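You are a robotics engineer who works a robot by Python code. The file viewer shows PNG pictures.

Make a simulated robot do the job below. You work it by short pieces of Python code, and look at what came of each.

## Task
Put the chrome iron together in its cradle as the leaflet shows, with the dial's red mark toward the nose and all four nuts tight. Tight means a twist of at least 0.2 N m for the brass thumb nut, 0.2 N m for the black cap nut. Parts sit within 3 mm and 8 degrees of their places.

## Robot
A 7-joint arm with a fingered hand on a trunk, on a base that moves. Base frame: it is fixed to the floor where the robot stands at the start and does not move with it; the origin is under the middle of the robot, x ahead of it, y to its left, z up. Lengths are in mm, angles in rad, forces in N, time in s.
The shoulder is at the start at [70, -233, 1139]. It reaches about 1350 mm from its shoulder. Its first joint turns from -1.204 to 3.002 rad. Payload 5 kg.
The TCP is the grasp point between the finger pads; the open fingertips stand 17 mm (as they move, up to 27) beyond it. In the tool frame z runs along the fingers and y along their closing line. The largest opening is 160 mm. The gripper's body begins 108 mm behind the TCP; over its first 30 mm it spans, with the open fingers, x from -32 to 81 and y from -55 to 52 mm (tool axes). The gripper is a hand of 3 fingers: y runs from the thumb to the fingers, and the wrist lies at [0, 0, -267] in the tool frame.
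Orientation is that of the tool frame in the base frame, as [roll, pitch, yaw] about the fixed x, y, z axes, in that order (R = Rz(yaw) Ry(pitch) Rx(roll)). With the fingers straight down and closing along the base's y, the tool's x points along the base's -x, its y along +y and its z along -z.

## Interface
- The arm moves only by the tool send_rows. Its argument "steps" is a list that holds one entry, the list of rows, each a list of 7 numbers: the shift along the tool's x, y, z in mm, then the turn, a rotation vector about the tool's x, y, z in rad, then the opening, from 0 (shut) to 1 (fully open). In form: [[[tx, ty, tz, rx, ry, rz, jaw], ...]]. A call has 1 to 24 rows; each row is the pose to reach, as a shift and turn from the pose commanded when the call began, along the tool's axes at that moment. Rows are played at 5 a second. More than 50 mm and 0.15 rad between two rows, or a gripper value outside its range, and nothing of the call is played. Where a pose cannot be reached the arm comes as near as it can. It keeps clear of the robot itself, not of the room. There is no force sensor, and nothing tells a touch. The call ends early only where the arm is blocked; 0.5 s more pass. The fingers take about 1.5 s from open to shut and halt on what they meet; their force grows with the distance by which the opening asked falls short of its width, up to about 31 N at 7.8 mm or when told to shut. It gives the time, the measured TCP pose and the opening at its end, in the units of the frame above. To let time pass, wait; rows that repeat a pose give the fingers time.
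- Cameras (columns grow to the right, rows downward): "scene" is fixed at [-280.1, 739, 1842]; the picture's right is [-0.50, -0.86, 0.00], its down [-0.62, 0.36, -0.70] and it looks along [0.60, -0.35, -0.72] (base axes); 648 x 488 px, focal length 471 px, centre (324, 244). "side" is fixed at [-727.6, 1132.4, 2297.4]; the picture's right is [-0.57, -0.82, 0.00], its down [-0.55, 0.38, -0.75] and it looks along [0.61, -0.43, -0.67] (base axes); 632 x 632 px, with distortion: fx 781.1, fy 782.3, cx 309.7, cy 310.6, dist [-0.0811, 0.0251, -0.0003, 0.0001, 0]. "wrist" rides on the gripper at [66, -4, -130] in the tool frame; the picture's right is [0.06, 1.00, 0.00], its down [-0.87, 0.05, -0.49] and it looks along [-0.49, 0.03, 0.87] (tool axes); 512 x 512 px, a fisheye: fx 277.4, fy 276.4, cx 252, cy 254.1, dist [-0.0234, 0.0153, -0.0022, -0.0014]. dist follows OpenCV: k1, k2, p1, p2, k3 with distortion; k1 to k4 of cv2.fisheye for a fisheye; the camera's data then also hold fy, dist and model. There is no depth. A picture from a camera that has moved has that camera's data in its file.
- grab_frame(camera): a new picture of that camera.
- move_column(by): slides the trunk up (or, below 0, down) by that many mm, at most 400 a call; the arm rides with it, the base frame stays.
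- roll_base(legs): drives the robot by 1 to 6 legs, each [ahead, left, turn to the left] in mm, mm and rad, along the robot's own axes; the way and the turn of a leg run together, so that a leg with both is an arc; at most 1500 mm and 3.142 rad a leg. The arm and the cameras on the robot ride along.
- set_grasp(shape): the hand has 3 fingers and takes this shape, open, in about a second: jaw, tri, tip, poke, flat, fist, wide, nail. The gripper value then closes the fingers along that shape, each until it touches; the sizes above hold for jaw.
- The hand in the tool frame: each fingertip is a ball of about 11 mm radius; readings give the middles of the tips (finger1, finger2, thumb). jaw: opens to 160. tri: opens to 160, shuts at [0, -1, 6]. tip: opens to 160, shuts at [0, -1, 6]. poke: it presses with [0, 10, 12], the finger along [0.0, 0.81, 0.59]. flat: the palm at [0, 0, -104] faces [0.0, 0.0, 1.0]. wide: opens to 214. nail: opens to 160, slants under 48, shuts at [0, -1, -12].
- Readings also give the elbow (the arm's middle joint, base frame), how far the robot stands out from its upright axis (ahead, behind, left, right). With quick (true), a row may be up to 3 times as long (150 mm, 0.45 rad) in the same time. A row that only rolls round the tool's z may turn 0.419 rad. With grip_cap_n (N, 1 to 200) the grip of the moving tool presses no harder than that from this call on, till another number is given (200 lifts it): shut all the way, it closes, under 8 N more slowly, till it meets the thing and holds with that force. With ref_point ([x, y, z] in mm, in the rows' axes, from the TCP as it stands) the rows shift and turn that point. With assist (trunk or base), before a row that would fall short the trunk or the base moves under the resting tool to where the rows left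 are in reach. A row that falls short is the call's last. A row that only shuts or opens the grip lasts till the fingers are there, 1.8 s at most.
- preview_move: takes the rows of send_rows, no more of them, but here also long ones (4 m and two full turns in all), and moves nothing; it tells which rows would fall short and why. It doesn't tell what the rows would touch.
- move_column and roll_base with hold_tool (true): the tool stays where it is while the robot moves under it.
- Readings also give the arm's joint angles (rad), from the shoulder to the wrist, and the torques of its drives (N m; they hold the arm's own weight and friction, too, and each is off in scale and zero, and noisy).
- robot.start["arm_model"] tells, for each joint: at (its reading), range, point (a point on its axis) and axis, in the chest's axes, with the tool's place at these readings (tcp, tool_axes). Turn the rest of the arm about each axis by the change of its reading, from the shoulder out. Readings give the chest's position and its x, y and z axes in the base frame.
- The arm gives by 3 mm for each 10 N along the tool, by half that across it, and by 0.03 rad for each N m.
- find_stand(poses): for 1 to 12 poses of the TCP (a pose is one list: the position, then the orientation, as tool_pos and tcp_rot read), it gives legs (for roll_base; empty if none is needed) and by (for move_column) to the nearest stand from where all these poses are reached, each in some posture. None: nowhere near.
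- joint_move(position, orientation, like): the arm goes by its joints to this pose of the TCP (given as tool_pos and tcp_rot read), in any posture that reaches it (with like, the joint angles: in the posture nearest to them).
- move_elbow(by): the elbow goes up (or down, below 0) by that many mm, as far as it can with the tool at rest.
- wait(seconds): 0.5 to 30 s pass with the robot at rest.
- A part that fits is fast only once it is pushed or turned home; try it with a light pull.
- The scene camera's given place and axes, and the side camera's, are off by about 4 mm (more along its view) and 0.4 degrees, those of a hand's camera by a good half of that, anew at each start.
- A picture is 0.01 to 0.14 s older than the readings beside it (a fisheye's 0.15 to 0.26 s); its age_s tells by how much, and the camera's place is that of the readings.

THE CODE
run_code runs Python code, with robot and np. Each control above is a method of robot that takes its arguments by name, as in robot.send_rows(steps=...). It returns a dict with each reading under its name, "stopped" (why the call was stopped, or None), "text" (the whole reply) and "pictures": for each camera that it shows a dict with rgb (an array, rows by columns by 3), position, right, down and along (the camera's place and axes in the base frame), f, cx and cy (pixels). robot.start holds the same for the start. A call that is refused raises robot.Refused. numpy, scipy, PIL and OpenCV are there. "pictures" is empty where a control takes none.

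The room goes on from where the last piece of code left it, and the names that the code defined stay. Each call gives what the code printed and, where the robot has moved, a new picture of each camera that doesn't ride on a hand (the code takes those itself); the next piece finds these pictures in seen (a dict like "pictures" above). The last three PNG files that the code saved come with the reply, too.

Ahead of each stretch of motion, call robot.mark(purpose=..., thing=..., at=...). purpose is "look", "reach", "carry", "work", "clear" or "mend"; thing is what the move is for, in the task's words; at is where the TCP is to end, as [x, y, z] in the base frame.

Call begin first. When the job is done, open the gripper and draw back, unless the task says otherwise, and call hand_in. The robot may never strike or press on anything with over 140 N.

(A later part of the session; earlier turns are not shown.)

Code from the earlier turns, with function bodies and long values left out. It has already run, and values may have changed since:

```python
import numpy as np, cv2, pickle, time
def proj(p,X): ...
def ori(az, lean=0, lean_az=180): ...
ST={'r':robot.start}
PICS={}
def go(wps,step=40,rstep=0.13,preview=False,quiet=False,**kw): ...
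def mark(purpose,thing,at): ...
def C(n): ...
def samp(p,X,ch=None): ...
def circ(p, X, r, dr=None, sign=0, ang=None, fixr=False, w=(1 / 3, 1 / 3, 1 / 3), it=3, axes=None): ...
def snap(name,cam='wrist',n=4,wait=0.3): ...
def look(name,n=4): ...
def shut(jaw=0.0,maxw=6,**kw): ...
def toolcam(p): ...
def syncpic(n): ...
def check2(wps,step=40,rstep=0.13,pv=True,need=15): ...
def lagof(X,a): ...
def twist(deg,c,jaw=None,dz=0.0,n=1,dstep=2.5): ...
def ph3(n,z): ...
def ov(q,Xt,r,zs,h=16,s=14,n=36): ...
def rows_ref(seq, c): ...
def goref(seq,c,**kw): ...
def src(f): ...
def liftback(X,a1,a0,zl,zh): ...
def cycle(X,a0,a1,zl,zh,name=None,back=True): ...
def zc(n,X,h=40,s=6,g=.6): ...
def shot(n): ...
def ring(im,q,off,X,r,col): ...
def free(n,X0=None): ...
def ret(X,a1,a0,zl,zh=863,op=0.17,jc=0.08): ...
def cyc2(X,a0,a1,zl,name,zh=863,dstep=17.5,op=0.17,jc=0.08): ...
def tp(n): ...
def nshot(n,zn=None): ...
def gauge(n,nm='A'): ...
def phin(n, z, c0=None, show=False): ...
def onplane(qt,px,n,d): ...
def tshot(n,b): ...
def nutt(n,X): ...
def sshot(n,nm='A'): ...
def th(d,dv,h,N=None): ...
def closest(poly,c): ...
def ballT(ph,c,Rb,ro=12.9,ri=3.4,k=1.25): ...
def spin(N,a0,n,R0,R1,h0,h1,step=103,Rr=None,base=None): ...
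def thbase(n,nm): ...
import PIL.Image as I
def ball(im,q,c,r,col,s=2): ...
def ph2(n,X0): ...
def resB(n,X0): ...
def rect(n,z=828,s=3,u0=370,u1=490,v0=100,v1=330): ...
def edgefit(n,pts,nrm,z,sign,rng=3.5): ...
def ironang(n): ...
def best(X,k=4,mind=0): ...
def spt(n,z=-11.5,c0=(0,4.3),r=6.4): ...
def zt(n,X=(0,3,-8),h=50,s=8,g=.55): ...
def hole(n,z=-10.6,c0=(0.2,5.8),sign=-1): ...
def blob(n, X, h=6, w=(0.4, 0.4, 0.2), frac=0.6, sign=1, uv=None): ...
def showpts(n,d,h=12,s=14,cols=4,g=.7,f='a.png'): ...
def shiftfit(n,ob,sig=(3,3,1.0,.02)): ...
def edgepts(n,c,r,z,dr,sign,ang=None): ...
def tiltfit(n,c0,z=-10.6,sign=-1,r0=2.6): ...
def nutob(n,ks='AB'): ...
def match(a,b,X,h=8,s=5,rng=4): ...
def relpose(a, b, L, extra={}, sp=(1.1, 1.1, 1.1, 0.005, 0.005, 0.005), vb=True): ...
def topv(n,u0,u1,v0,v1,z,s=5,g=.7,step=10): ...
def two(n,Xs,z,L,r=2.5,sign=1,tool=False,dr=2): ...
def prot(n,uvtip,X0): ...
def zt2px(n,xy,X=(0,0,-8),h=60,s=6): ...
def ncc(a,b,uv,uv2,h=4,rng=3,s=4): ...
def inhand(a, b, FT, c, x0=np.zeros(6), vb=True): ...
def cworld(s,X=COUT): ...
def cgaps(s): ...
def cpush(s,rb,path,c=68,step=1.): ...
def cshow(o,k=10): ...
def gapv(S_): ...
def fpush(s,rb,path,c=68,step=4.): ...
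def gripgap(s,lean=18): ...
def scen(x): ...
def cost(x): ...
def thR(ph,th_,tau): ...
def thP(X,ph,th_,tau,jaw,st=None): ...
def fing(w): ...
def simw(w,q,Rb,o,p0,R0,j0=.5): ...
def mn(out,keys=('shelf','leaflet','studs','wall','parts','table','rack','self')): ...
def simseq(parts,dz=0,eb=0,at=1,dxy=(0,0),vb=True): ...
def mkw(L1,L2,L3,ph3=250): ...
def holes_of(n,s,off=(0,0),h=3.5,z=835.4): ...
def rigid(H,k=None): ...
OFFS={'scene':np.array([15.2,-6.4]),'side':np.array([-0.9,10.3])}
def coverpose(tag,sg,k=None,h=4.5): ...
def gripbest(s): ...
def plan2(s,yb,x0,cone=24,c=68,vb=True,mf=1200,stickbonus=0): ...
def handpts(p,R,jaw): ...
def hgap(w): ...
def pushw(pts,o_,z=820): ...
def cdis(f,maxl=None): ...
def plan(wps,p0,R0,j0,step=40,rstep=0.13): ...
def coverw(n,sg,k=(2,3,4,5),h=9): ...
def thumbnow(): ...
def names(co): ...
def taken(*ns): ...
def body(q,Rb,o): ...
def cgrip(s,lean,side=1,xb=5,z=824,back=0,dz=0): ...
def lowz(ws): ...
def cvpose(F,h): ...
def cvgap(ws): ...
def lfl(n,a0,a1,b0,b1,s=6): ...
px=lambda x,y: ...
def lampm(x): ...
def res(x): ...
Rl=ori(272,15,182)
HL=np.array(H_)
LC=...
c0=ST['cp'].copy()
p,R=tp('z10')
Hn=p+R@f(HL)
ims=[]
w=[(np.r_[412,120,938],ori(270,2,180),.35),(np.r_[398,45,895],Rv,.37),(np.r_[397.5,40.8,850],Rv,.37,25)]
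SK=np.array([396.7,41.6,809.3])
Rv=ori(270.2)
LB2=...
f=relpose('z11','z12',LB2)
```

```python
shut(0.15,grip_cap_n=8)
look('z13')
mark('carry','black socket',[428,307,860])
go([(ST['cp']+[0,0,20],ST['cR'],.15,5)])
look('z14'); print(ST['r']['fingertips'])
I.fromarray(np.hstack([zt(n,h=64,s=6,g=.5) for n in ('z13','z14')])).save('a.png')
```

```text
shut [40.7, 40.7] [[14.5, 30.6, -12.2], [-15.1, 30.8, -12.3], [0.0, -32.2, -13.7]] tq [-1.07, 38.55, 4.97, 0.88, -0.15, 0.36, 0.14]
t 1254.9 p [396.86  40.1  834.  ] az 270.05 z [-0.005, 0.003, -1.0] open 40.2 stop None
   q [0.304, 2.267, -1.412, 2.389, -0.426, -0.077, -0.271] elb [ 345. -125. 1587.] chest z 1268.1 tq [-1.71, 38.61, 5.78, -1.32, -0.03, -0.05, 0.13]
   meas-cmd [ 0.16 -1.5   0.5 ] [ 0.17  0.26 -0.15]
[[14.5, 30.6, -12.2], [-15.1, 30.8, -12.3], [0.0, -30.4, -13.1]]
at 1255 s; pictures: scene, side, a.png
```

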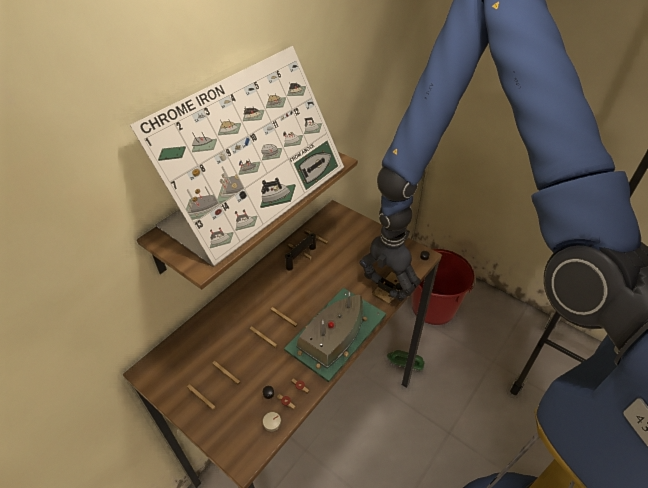

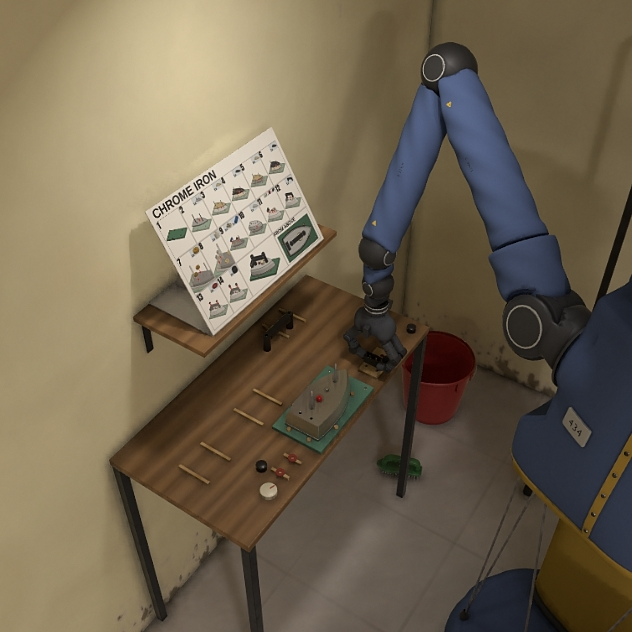

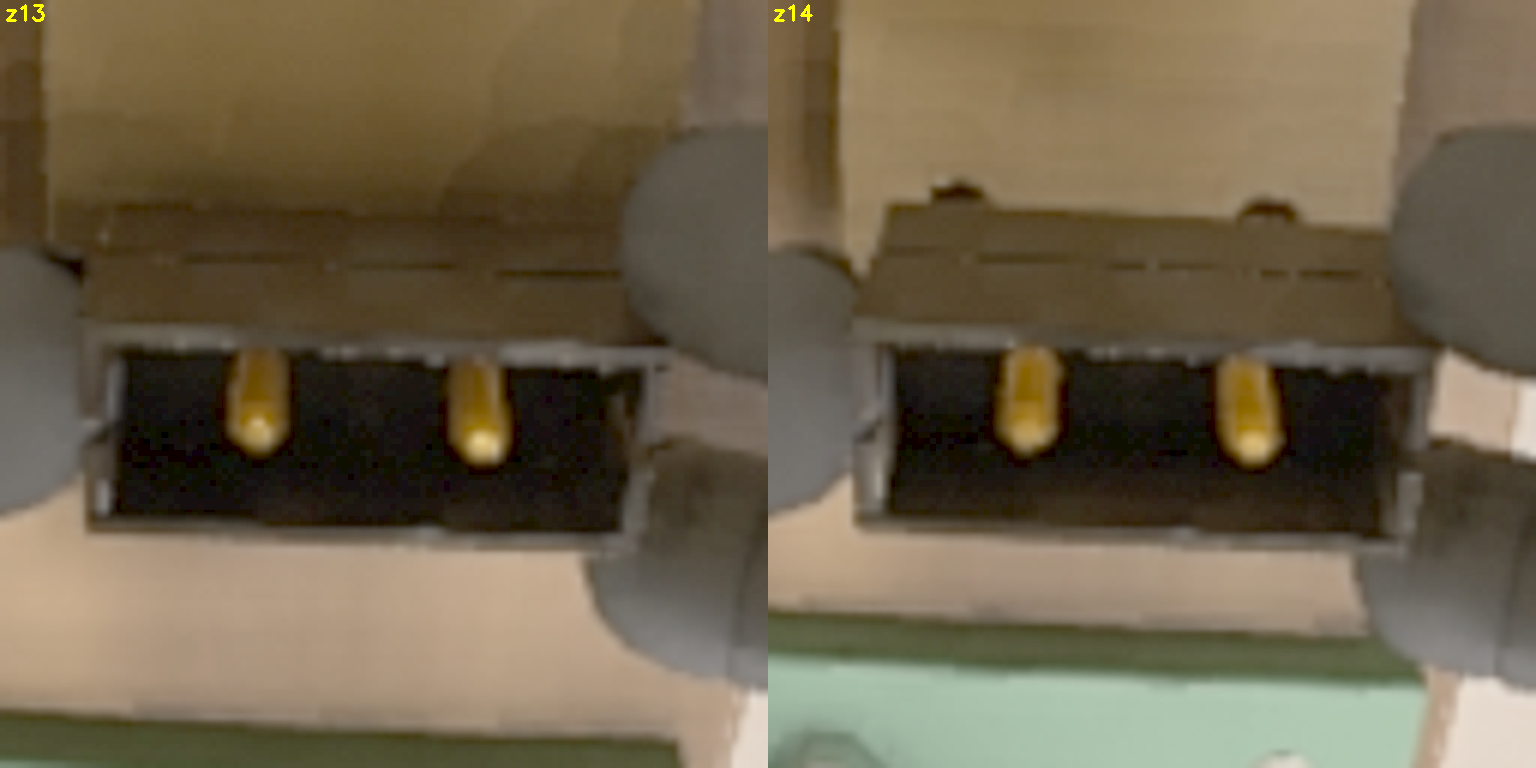

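```python
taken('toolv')
def toolv(n,z,x0=-16,x1=16,y0=-30,y1=30,s=16,g=.45,step=5):
    Y_,X_=np.meshgrid(np.arange(y0,y1,1/s),np.arange(x1,x0,-1/s)); o_=samp(toolcam(PICS[n]),np.dstack([X_,Y_,X_*0+z])); im=np.ascontiguousarray(np.clip(255*(np.clip(o_,0,255)/255.)**g,0,255).astype(np.uint8))
    for y in range(int(np.ceil(y0/step))*step,int(y1),step): 
        k=int((y-y0)*s); cv2.line(im,(k,0),(k,8),(255,255,0),1); cv2.putText(im,str(y),(k-8,22),0,.45,(255,255,0),1)
    for x in range(int(np.ceil(x0/step))*step,int(x1),step): 
        k=int((x1-x)*s); cv2.line(im,(0,k),(8,k),(255,255,0),1); cv2.putText(im,str(x),(10,k+4),0,.45,(255,255,0),1)
    cv2.putText(im,'%s z%g'%(n,z),(im.shape[1]-130,im.shape[0]-8),0,.6,(255,255,0),2); return im
ims=[]
for z in (-17.9,4.6):
    im=toolv('z14',z); cv2.rectangle(im,(int((30-22)*16),int((16-9)*16)),(int((30+22)*16),int((16+9)*16)),(255,0,0),1); ims.append(im)
I.fromarray(np.vstack(ims)).save('a.png')
```

```text
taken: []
at 1255 s; pictures: a.png
```

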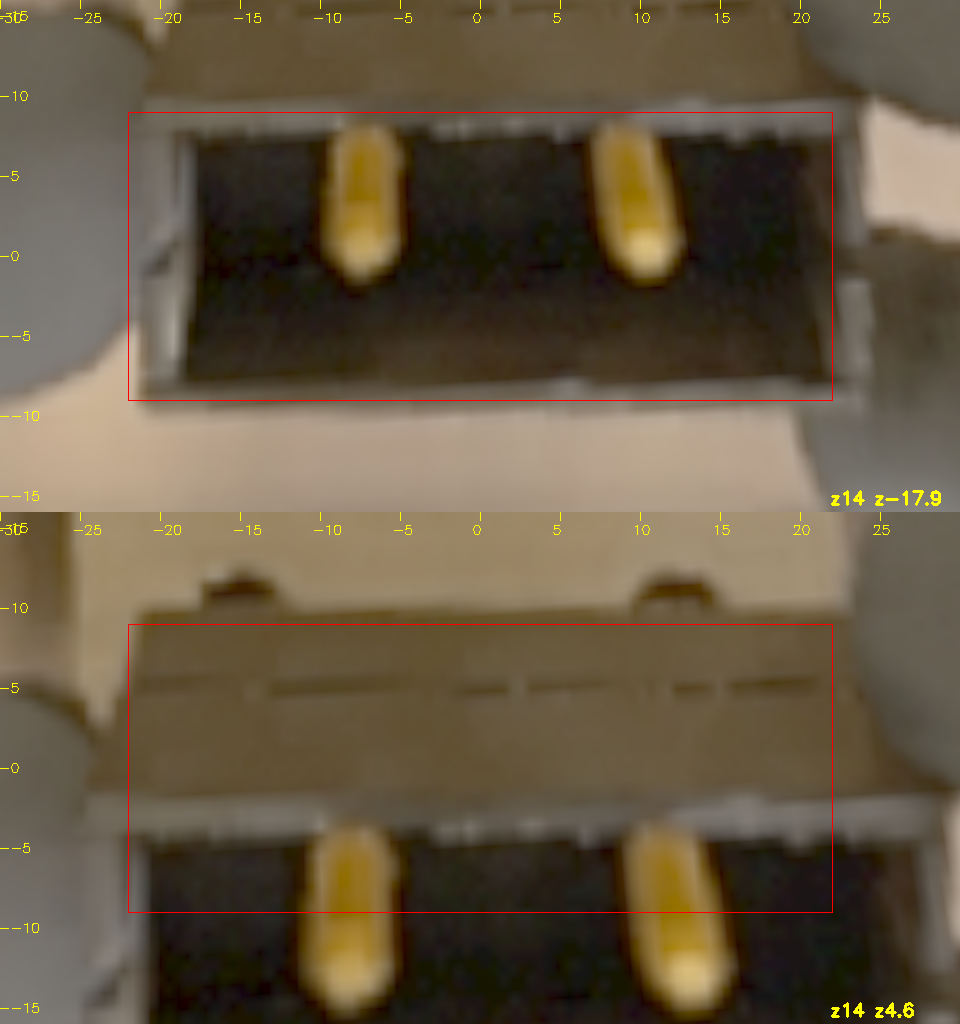

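```python
kB=np.array([0.3,1.3,4.6]); syncpic('z14'); Rk=ori(270.3)
HK=np.array([427.6,306.8,855.2])
w=[(np.r_[402,60,900],ori(270),.15),(np.r_[414,135,946],ori(270),.15),(np.r_[426,270,948],Rk,.15),(HK+[0,0,75]-Rk@kB,Rk,.15)]
if check2(w+[(HK-Rk@kB,Rk,.15)],pv=False):
    go(w,step=32)
    look('z15')
    I.fromarray(PICS['z15']['rgb']).resize((1024,1024)).save('a.png')
    I.fromarray(topv('z15',400,456,290,322,855.2,s=18,step=4)).save('c.png')
    I.fromarray(np.vstack([toolv(n,-17.9) for n in ('z14','z15')])).save('b.png')
```

```text
sim q [-0.2   2.15 -0.47  2.3  -0.7   0.03  0.24] elb [ 446.   30. 1544.] err 0.0 {'shelf': 83, 'studs': 28, 'leaflet': 84} margin 0.08 j4
t 1258.4 p [430.31 308.57 934.9 ] az 270.05 z [0.001, -0.001, -1.0] open 39.9 stop None
   q [-0.061, 2.257, -0.496, 2.34, -0.723, 0.154, 0.267] elb [ 398.   14. 1610.] chest z 1268.2 tq [16.61, 36.73, 10.55, -5.49, 0.09, -0.14, 0.12]
   meas-cmd [1.41 1.47 0.1 ] [-0.06 -0.03 -0.25]
at 1259 s; pictures: scene, side, a.png, c.png, b.png
```

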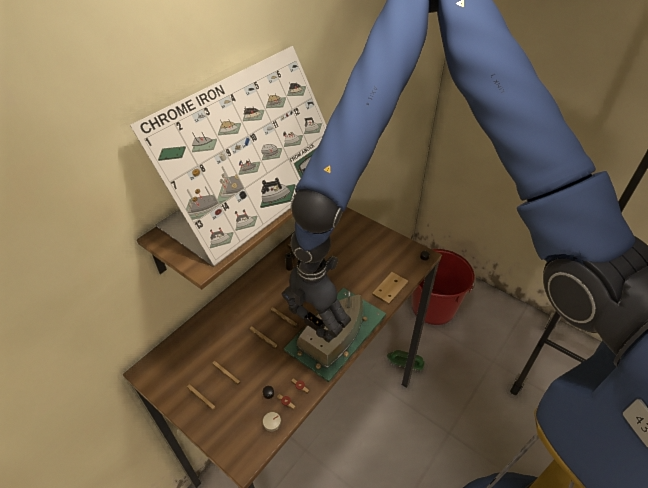

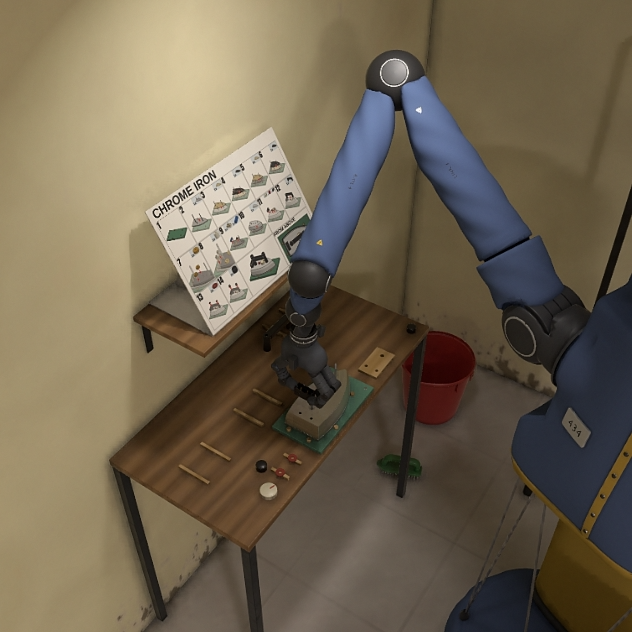

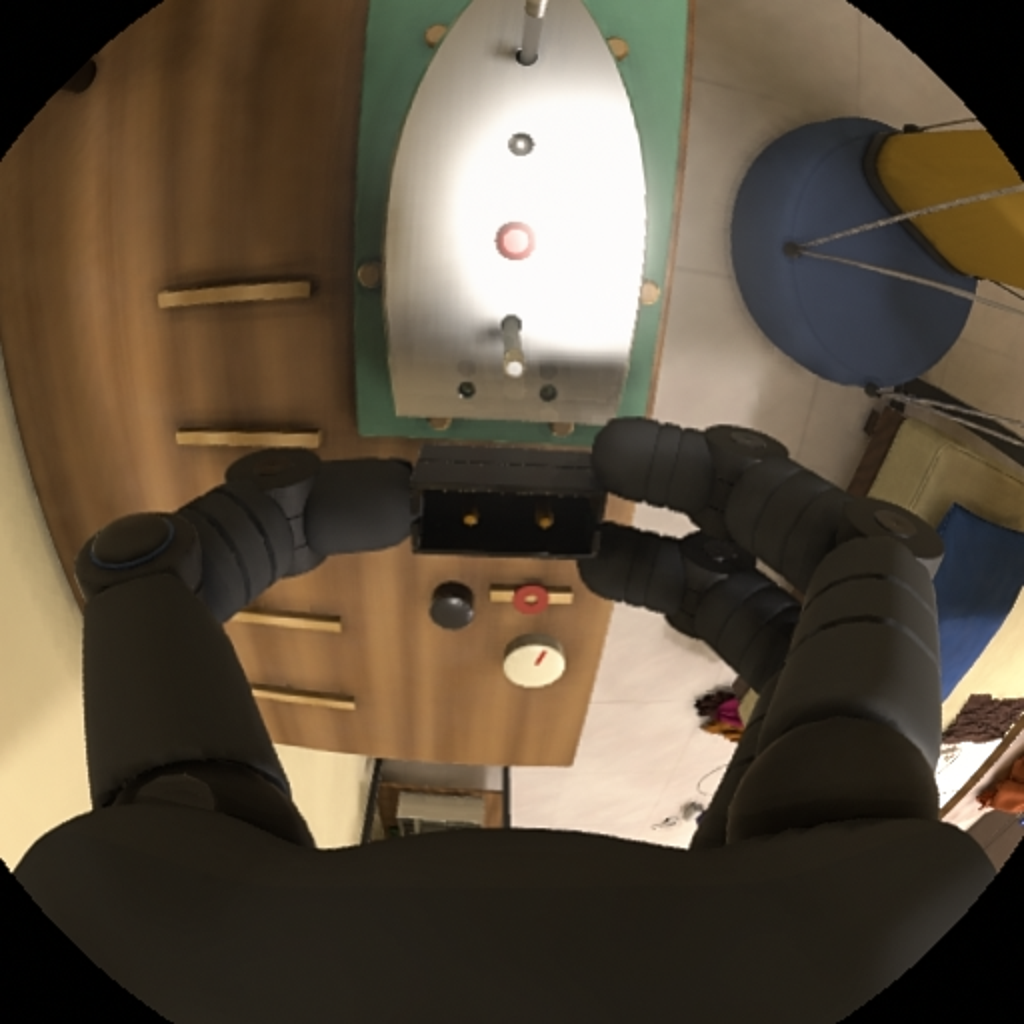

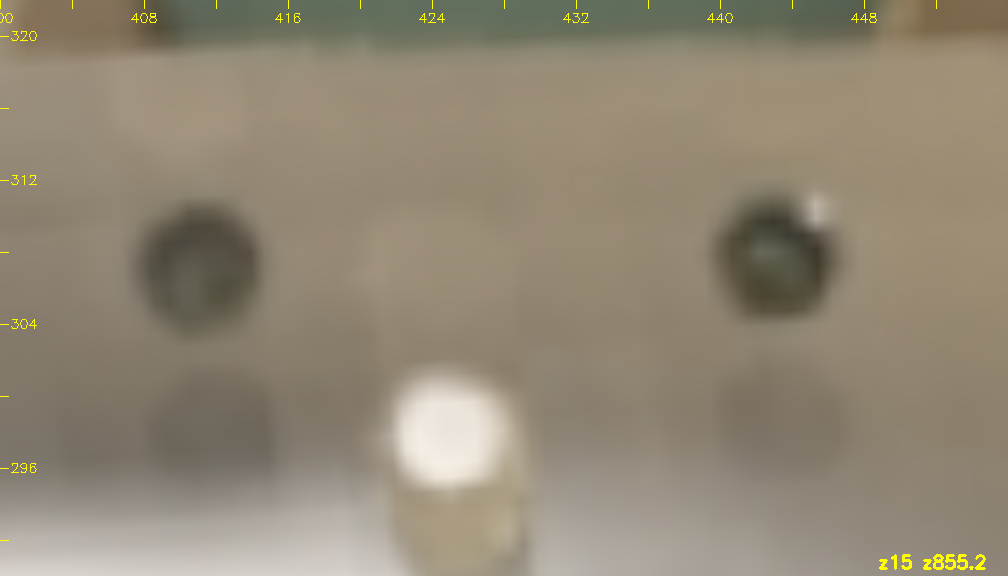

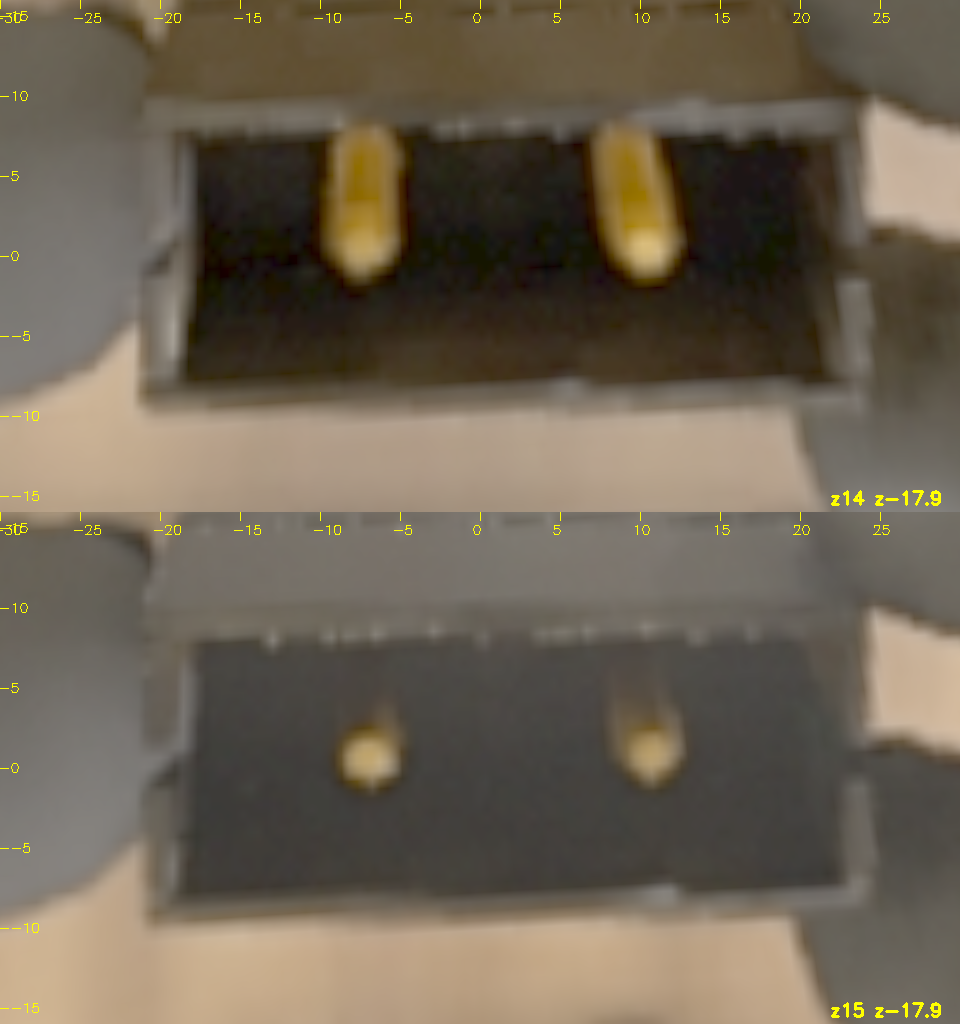

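```python
kB=np.array([0.3,1.5,4.6]); HK=np.array([427.05,307.35,855.2]); Rk=ori(270.8); syncpic('z15')
go([(HK+[0,0,28]-Rk@kB,Rk,.15,24),(HK+[0,0,14]-Rk@kB,Rk,.15,7)],quiet=True)
look('z16')
LC2=[(428.5,209.5,856,7),(428,247,864,10),(524,273,805,7),(614,273,805,8),(524,353,805,7),(397,495,814,22),(451,458,812,16),(393.4,430.5,807,12),(490,267,815,6),(365,267,815,6),(524,485,805,10),(614,485,805,10),(428.5,173.5,855,6)]
f=relpose('z15','z16',LC2); p,R=tp('z16'); print('hole - base (world axes)',(R@(f(HK)-kB)).round(2),'yaw',np.degrees(np.arctan2(*(f([411.1,307,855.2])-f([443,307.7,855.2]))[:2])).round(2))
I.fromarray(PICS['z16']['rgb']).resize((1024,1024)).save('a.png')
```

```text
dp [ 0.61  0.27 -0.39] [0.04 0.13 0.08] res [[-0.3, 0.2], [0.2, -0.1], [0.1, 0.2], [-0.3, -0.4], [0.0, 0.3], [-0.0, -0.2], [0.2, 0.1], [0.1, -0.2], [-0.0, 0.0]] [0.97, 0.98, 0.96, 0.94, 0.99, 0.97, 0.9, 0.99, 0.79]
hole - base (world axes) [  0.49   1.72 -15.11] yaw 0.38
at 1261 s; pictures: scene, side, a.png
```

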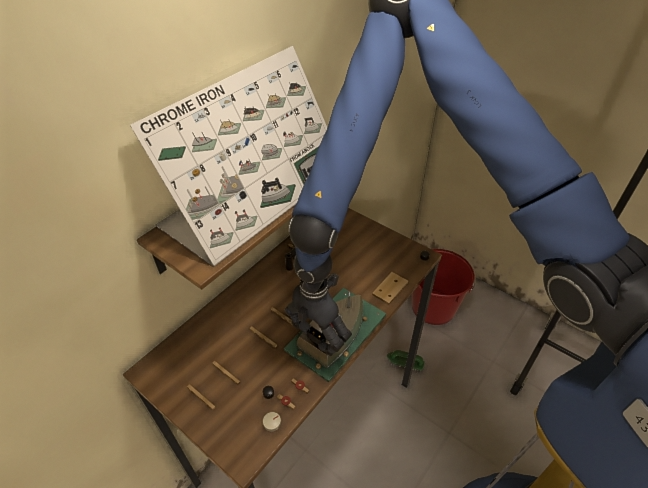

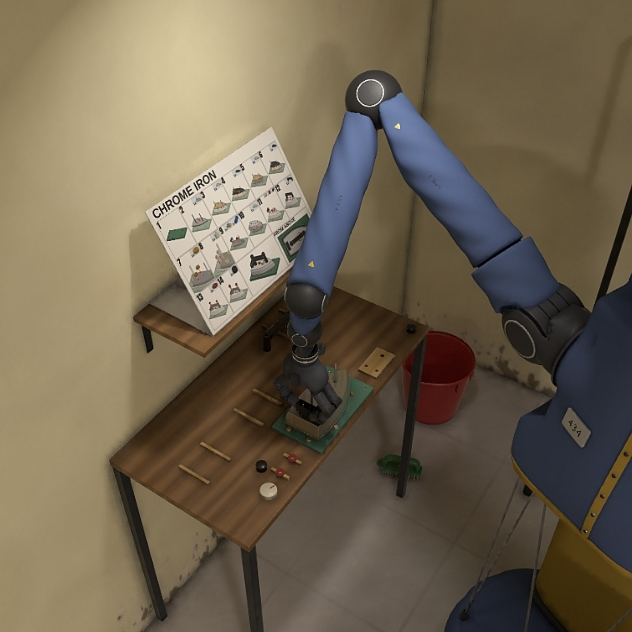

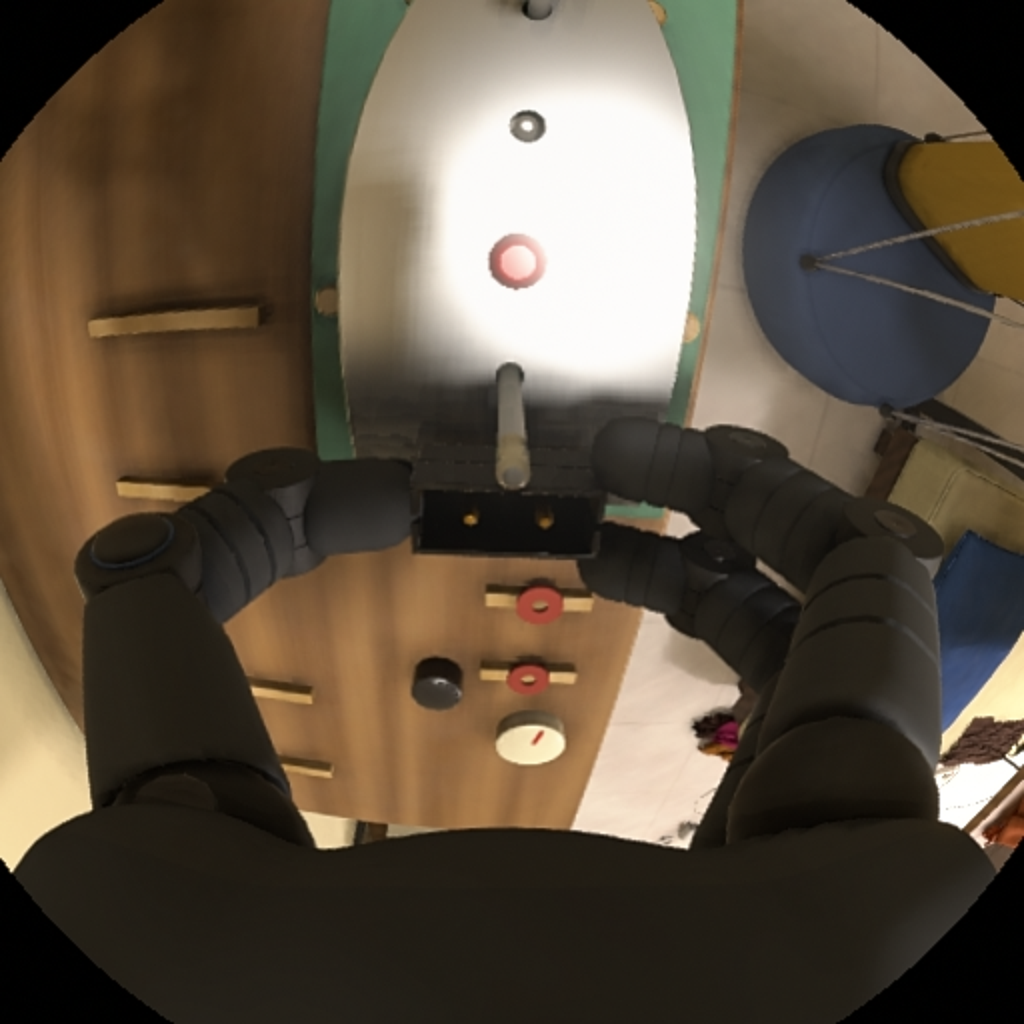

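```python
c0=ST['cp'].copy()
go([(c0+[.5,1.7,-2],Rk,.15),(c0+[.5,1.7,-10],Rk,.15,2.7)],quiet=True)
look('z17')
f=relpose('z15','z17',LC2,vb=False); p,R=tp('z17'); print('hole - base (world axes)',(R@(f(HK)-kB)).round(2), ST['r']['joint torques'])
I.fromarray(np.vstack([toolv(n,-17.9,g=.35) for n in ('z16','z17')])).save('b.png')
```

```text
hole - base (world axes) [-0.36 -0.46 -4.99] [18.97, 38.0, 10.36, -2.86, 0.18, -0.23, 0.15]
at 1262 s; pictures: scene, side, b.png
```

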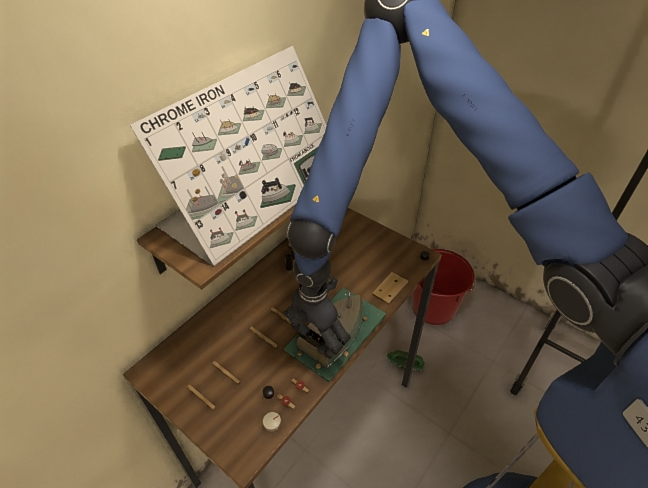

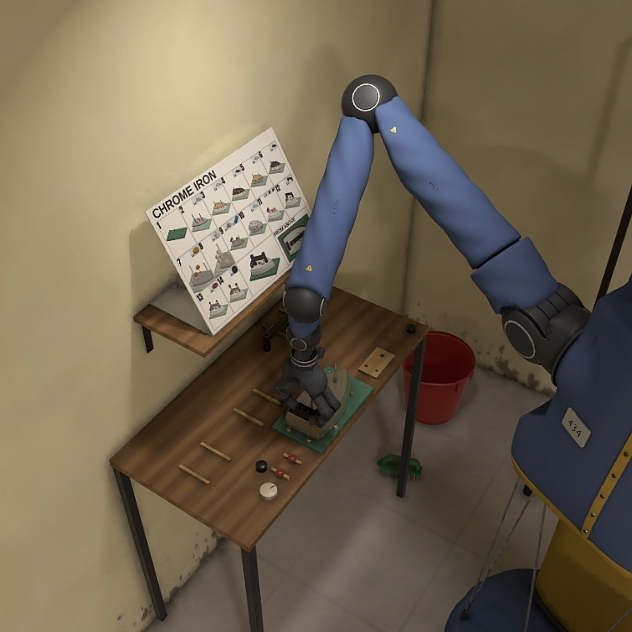

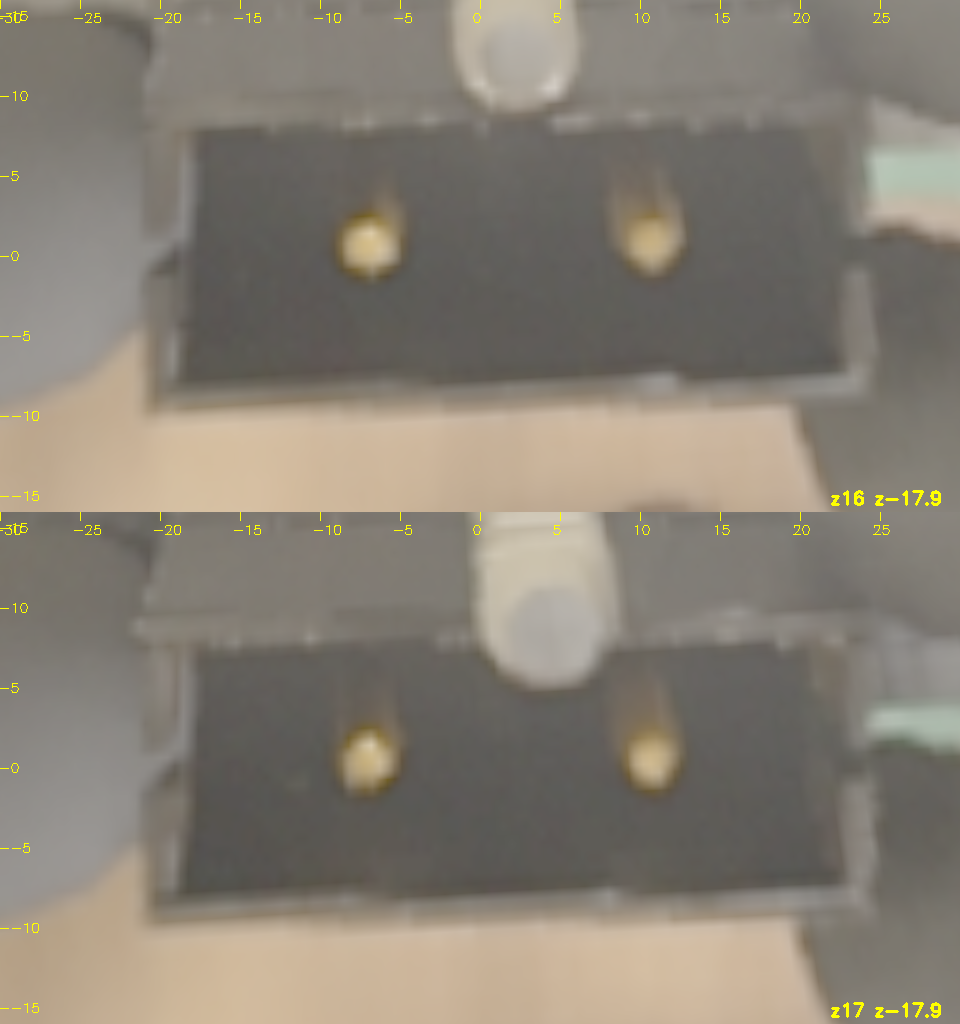

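```python
c0=ST['cp'].copy()
go([(c0+[-.3,-.3,-7],Rk,.15,2.4)],quiet=True)
look('z18')
f=relpose('z15','z18',LC2,vb=False); p,R=tp('z18'); print('hole - base (world axes)',(R@(f(HK)-kB)).round(2), ST['r']['joint torques'],ST['r']['fingertips'])
I.fromarray(np.vstack([toolv(n,-17.9,g=.35) for n in ('z17','z18')])).save('b.png')
```

```text
hole - base (world axes) [-0.47  0.32 -0.19] [16.78, 35.12, 8.94, -1.51, 0.26, 0.29, 0.23] [[13.9, 31.0, -12.4], [-15.1, 30.8, -12.3], [0.0, -30.6, -14.1]]
at 1264 s; pictures: scene, side, b.png
```

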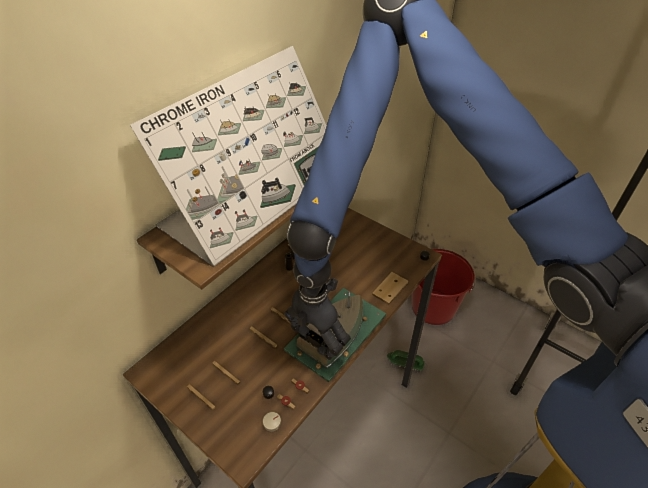

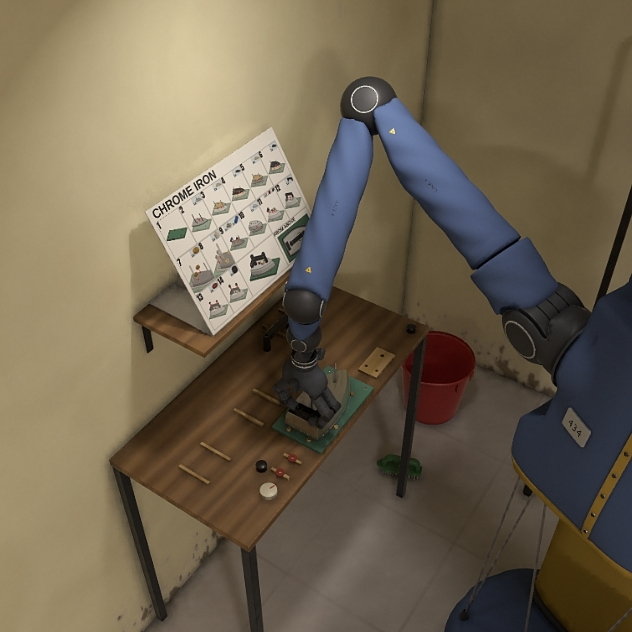

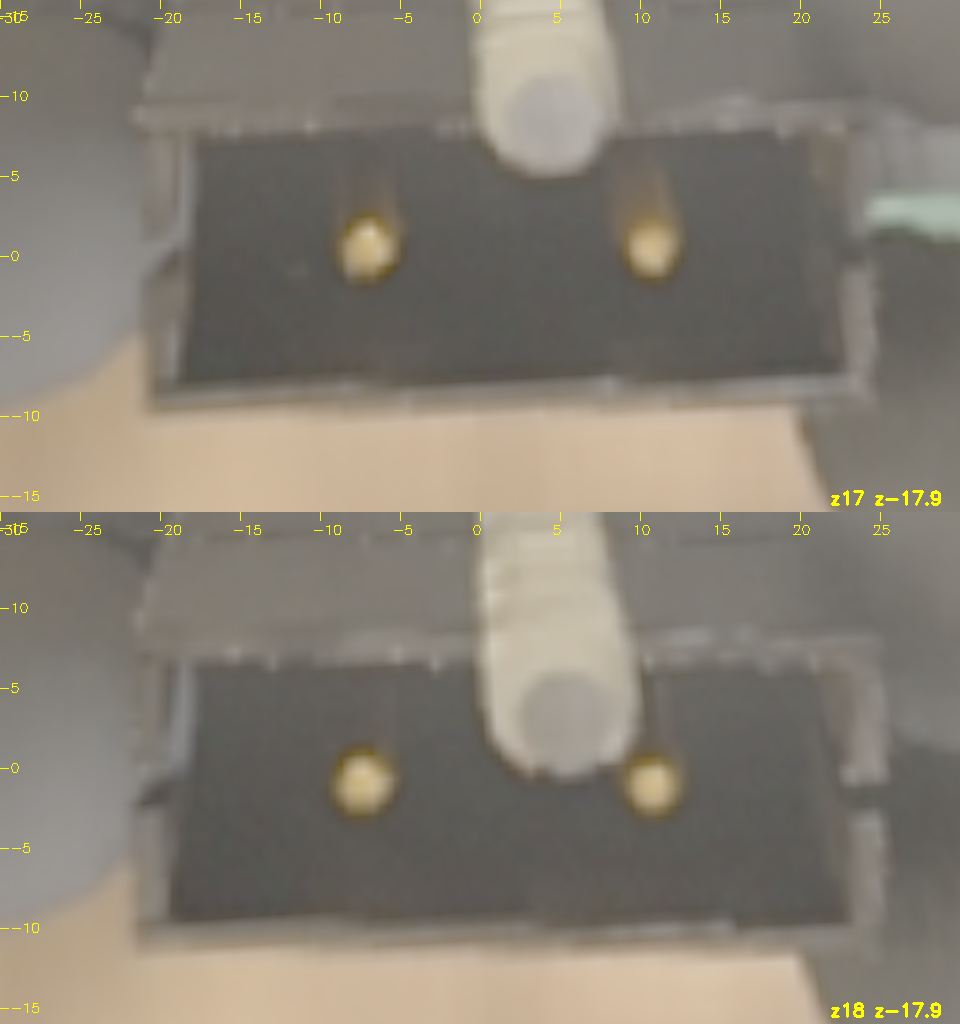

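```python
def zs(n,X,h=60,s=8,lo=1,hi=80):
    im=zt(n,X,h=h,s=s,g=1.).astype(float); a,b=np.percentile(im,lo),np.percentile(im,hi); return (255*np.clip((im-a)/(b-a),0,1)**.6).astype(np.uint8)
snap('z18b',n=16,wait=0)
I.fromarray(np.vstack([zs(n,(8,1,0),h=64,s=8,hi=62)[150:650] for n in ('z17','z18b')])).save('a.png')
snap('z18s','scene',n=10,wait=0); snap('z18d','side',n=10,wait=0); ims=[]
for n,off in (('z18s',-OFFS['scene']*.7),('z18d',-OFFS['side']*.7)):
    u=np.ravel(proj(C(n),np.r_[np.array([427,307])+off,860.])); im=np.array(I.fromarray(PICS[n]['rgb']).crop((u[0]-30,u[1]-30,u[0]+30,u[1]+30)).resize((720,720),I.BICUBIC)); ims.append((255*(im/255.)**.5).astype(np.uint8))
I.fromarray(np.hstack(ims)).save('c.png')
```

```text
at 1264 s; pictures: a.png, c.png
```

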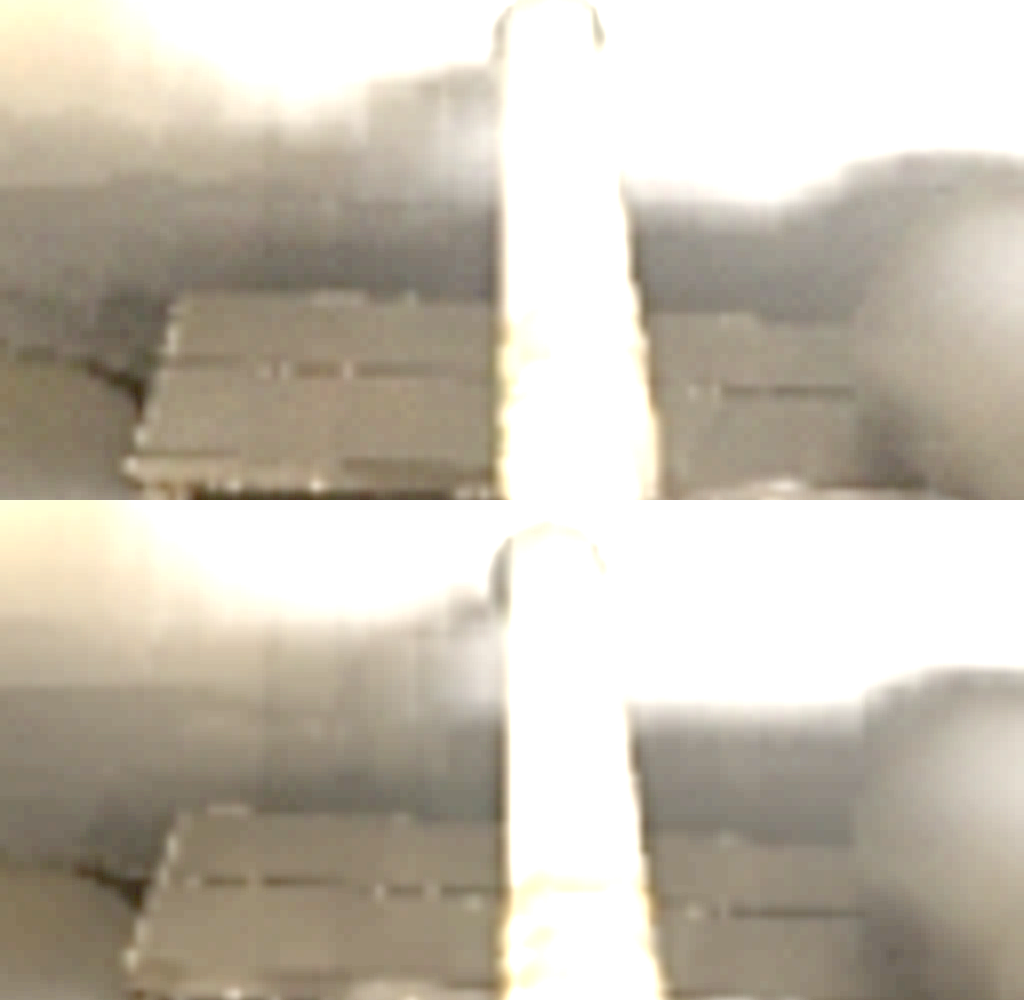

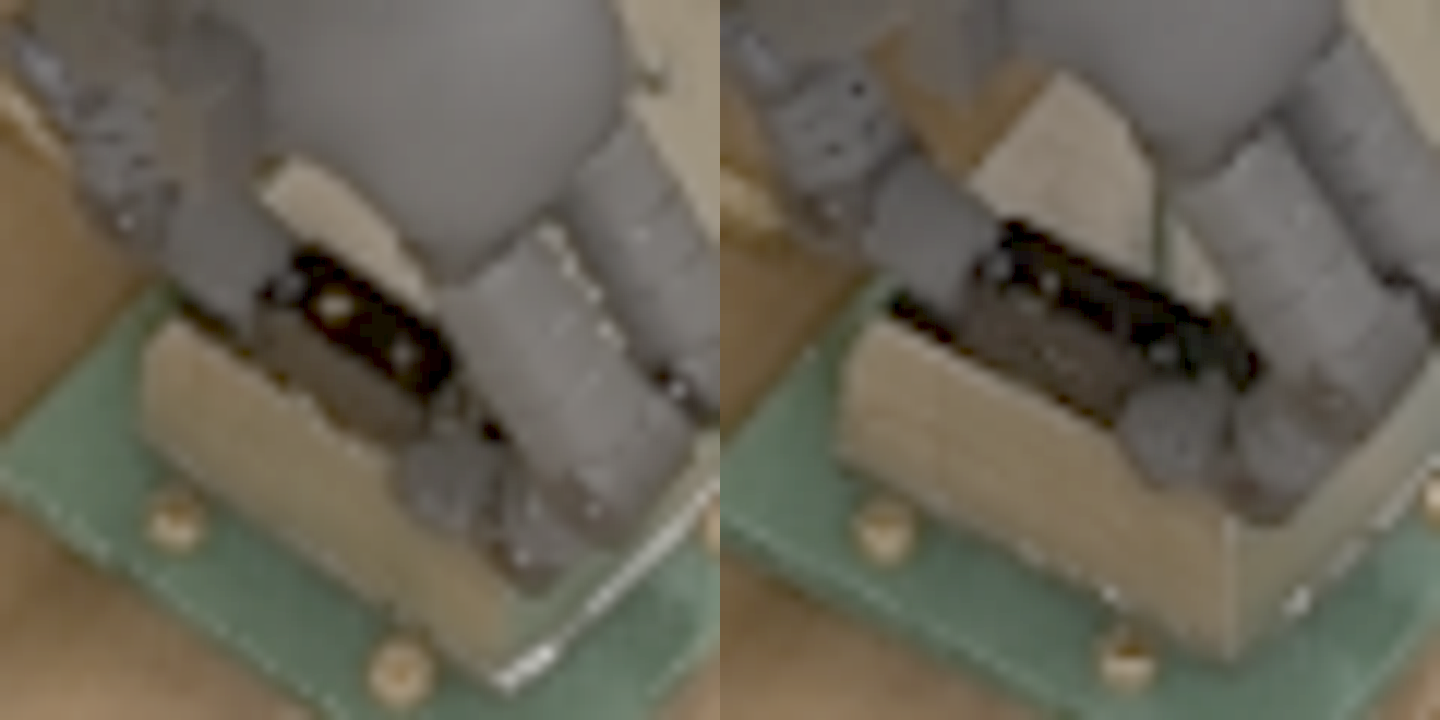

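```python
ims=[]
for n in ('z15','z16','z18b'):
    row=[]
    for X in ([428.3,209.5],[427.6,280]):
        im=topv(n,X[0]-8,X[0]+8,X[1]-8,X[1]+8,855.2,s=24,step=2,g=1.)[:384,:384].copy(); cv2.drawMarker(im,(192,192),(255,0,0),cv2.MARKER_CROSS,14,1); row.append(im)
    ims.append(np.vstack(row[::-1]))
    print(n,C(n)['position'].round(2))
I.fromarray(np.hstack(ims)).save('a.png')
for n in ('z6','z10','z15','z16','z17','z18b'):
    a_=circ(C(n),[428.3,209.5,855.2],4.3,dr=1.5,sign=1,it=6); b_=circ(C(n),[427.6,280,855.2],3.8,dr=1.5,sign=1,it=6,ang=(170,370)) if 0 else None
    print(n,np.round(a_[0],2),round(a_[1],2))
cdis(circ,1500)
```

```text
z15 [ 432.5   242.32 1064.18]
z16 [ 431.18  239.54 1005.42]
z18b [433.06 241.92 990.62]
z6 [428.28 209.13 855.2 ] 4.6
z10 [428.35 210.66 855.2 ] 4.73
z15 [428.33 210.65 855.2 ] 4.51
z16 [427.43 210.15 855.2 ] 4.6
z17 [427.58 210.35 855.2 ] 4.65
z18b [428.35 211.14 855.2 ] 4.67
circ (p, X, r, dr=None, sign=0, ang=None, fixr=False, w=(0.3333333333333333, 0.3333333333333333, 0.3333333333333333), it=3, axes=None) MAKE_CELL(fixr) MAKE_CELL(E) MAKE_CELL(r0) MAKE_CELL(wt) 
21: RESUME 
23: G(np) .(array) F(X) G(float) CALL2 STORE_F_F(X, dr) COPY TO_BOOL POP_JUMP_IF_TRUE(to L1) POP_TOP G(max) c(1.5) F(r) c(0.45) OP(*) CALL2 STORE_F_F(dr, r) STORE_DEREF(r0) 
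24: F(axes) POP_JUMP_IF_NONE(to L2) F(axes) JUMP_FORWARD(to L3) G(np) .(array) BUILD_LIST c((1.0, 0, 0)) LIST_EXTEND CALL1 G(np) .(array) BUILD_LIST c((0, 1.0, 0)) LIST_EXTEND CALL1 BUILD_TUPLE UNPACK_SEQUENCE STORE_F_STORE_F(e1, e2) 
25: G(np) .(radians) F(ang) POP_JUMP_IF_NOT_NONE(to L4) G(np) .(arange) c(0) c(360) c(7.5) CALL3 JUMP_FORWARD(to L5) G(np) .(array) F(ang) G(float) CALL2 CALL1 STORE_F(a) 
26: G(range) F(it) CALL1 GET_ITER EXTENDED_ARG FOR_ITER(to L11) STORE_F(k) 
27: G(np) .(linspace) G(max) F_F(r, dr) OP(-) c(0.05) CALL2 F_F(r, dr) OP(+) c(41) CALL3 STORE_F(rs) G(np) .(cos) F(a) CALL1 c(None) c(None) BUILD_SLICE c(None) BUILD_TUPLE SUBSCR F(e1) OP(*) G(np) .(sin) F(a) CALL1 c(None) c(None) BUILD_SLICE c(None) BUILD_TUPLE SUBSCR F(e2) OP(*) OP(+) STORE_F(dirs) 
28: G(samp) F_F(p, X) F(rs) c(None) c(None) c(None) BUILD_SLICE c(None) BUILD_TUPLE SUBSCR F(dirs) c(None) c(None) BUILD_SLICE c(None) c(None) c(None) BUILD_SLICE BUILD_TUPLE SUBSCR OP(*) OP(+) CALL2 STORE_F(v) 
29: G(ndi) .(gaussian_filter1d) PUSH_NULL F(v) G(max) c(0.35) F(rs) c(1) SUBSCR F(rs) c(0) SUBSCR OP(-) OP(/) c(1) CALL2 c(1) c(1) c('nearest') c(('axis', 'order', 'mode')) CALL_KW5 STORE_F(g) 
30: F(sign) c(0) COMPARE_OP(bool(==)) POP_JUMP_IF_FALSE(to L7)
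at 1264 s; pictures: a.png
```

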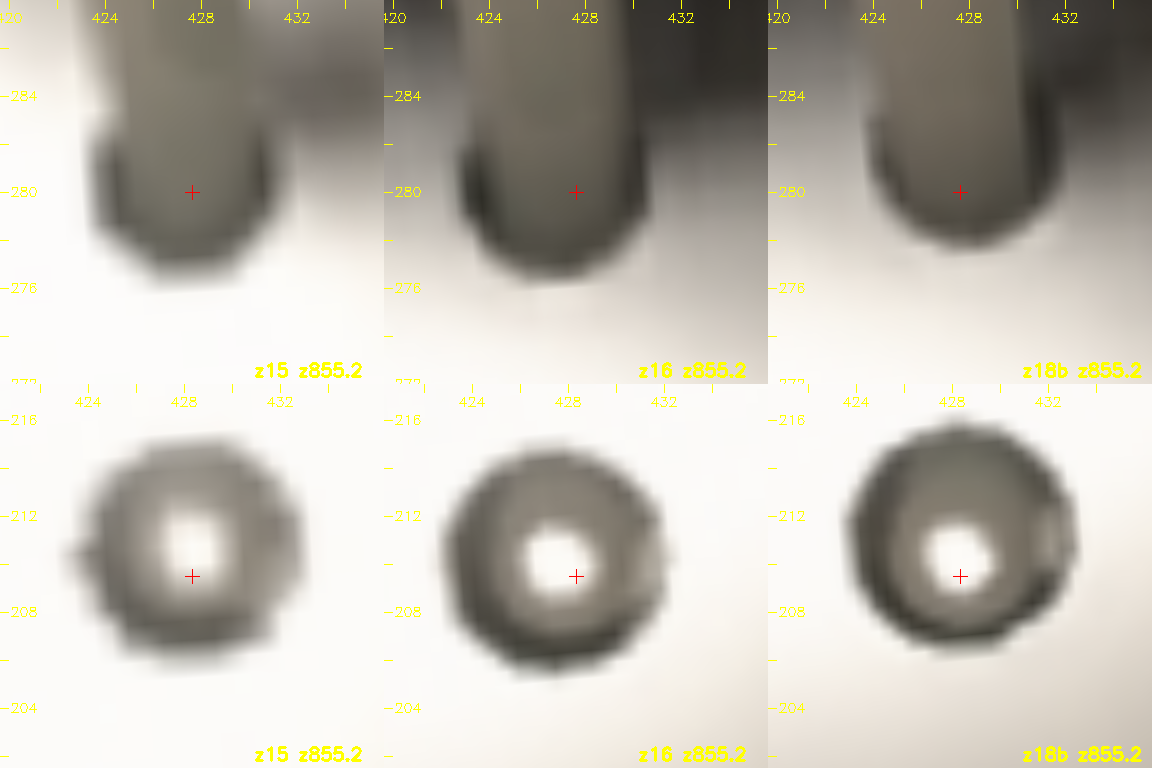

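```python
go([(ST['cp']+[0,0,1.5],Rk,.31)],quiet=True)
look('z19',n=8)
f=relpose('z15','z19',LC2,vb=False); p,R=tp('z19'); print('hole - base (world axes)',(R@(f(HK)-kB)).round(2), ST['r']['joint torques'],ST['r']['fingertips'])
I.fromarray(np.vstack([toolv(n,-17.9,g=.35) for n in ('z18','z19')])).save('b.png')
I.fromarray(np.vstack([zs(n,(8,1,0),h=64,s=8,hi=62)[150:650] for n in ('z18b','z19')])).save('a.png')
```

```text
hole - base (world axes) [-0.13  0.73  1.01] [18.22, 38.66, 10.13, -2.52, -0.02, -0.02, 0.09] [[14.5, 34.8, -11.4], [-15.1, 34.6, -10.6], [0.1, -37.4, -11.3]]
at 1266 s; pictures: scene, side, b.png, a.png
```

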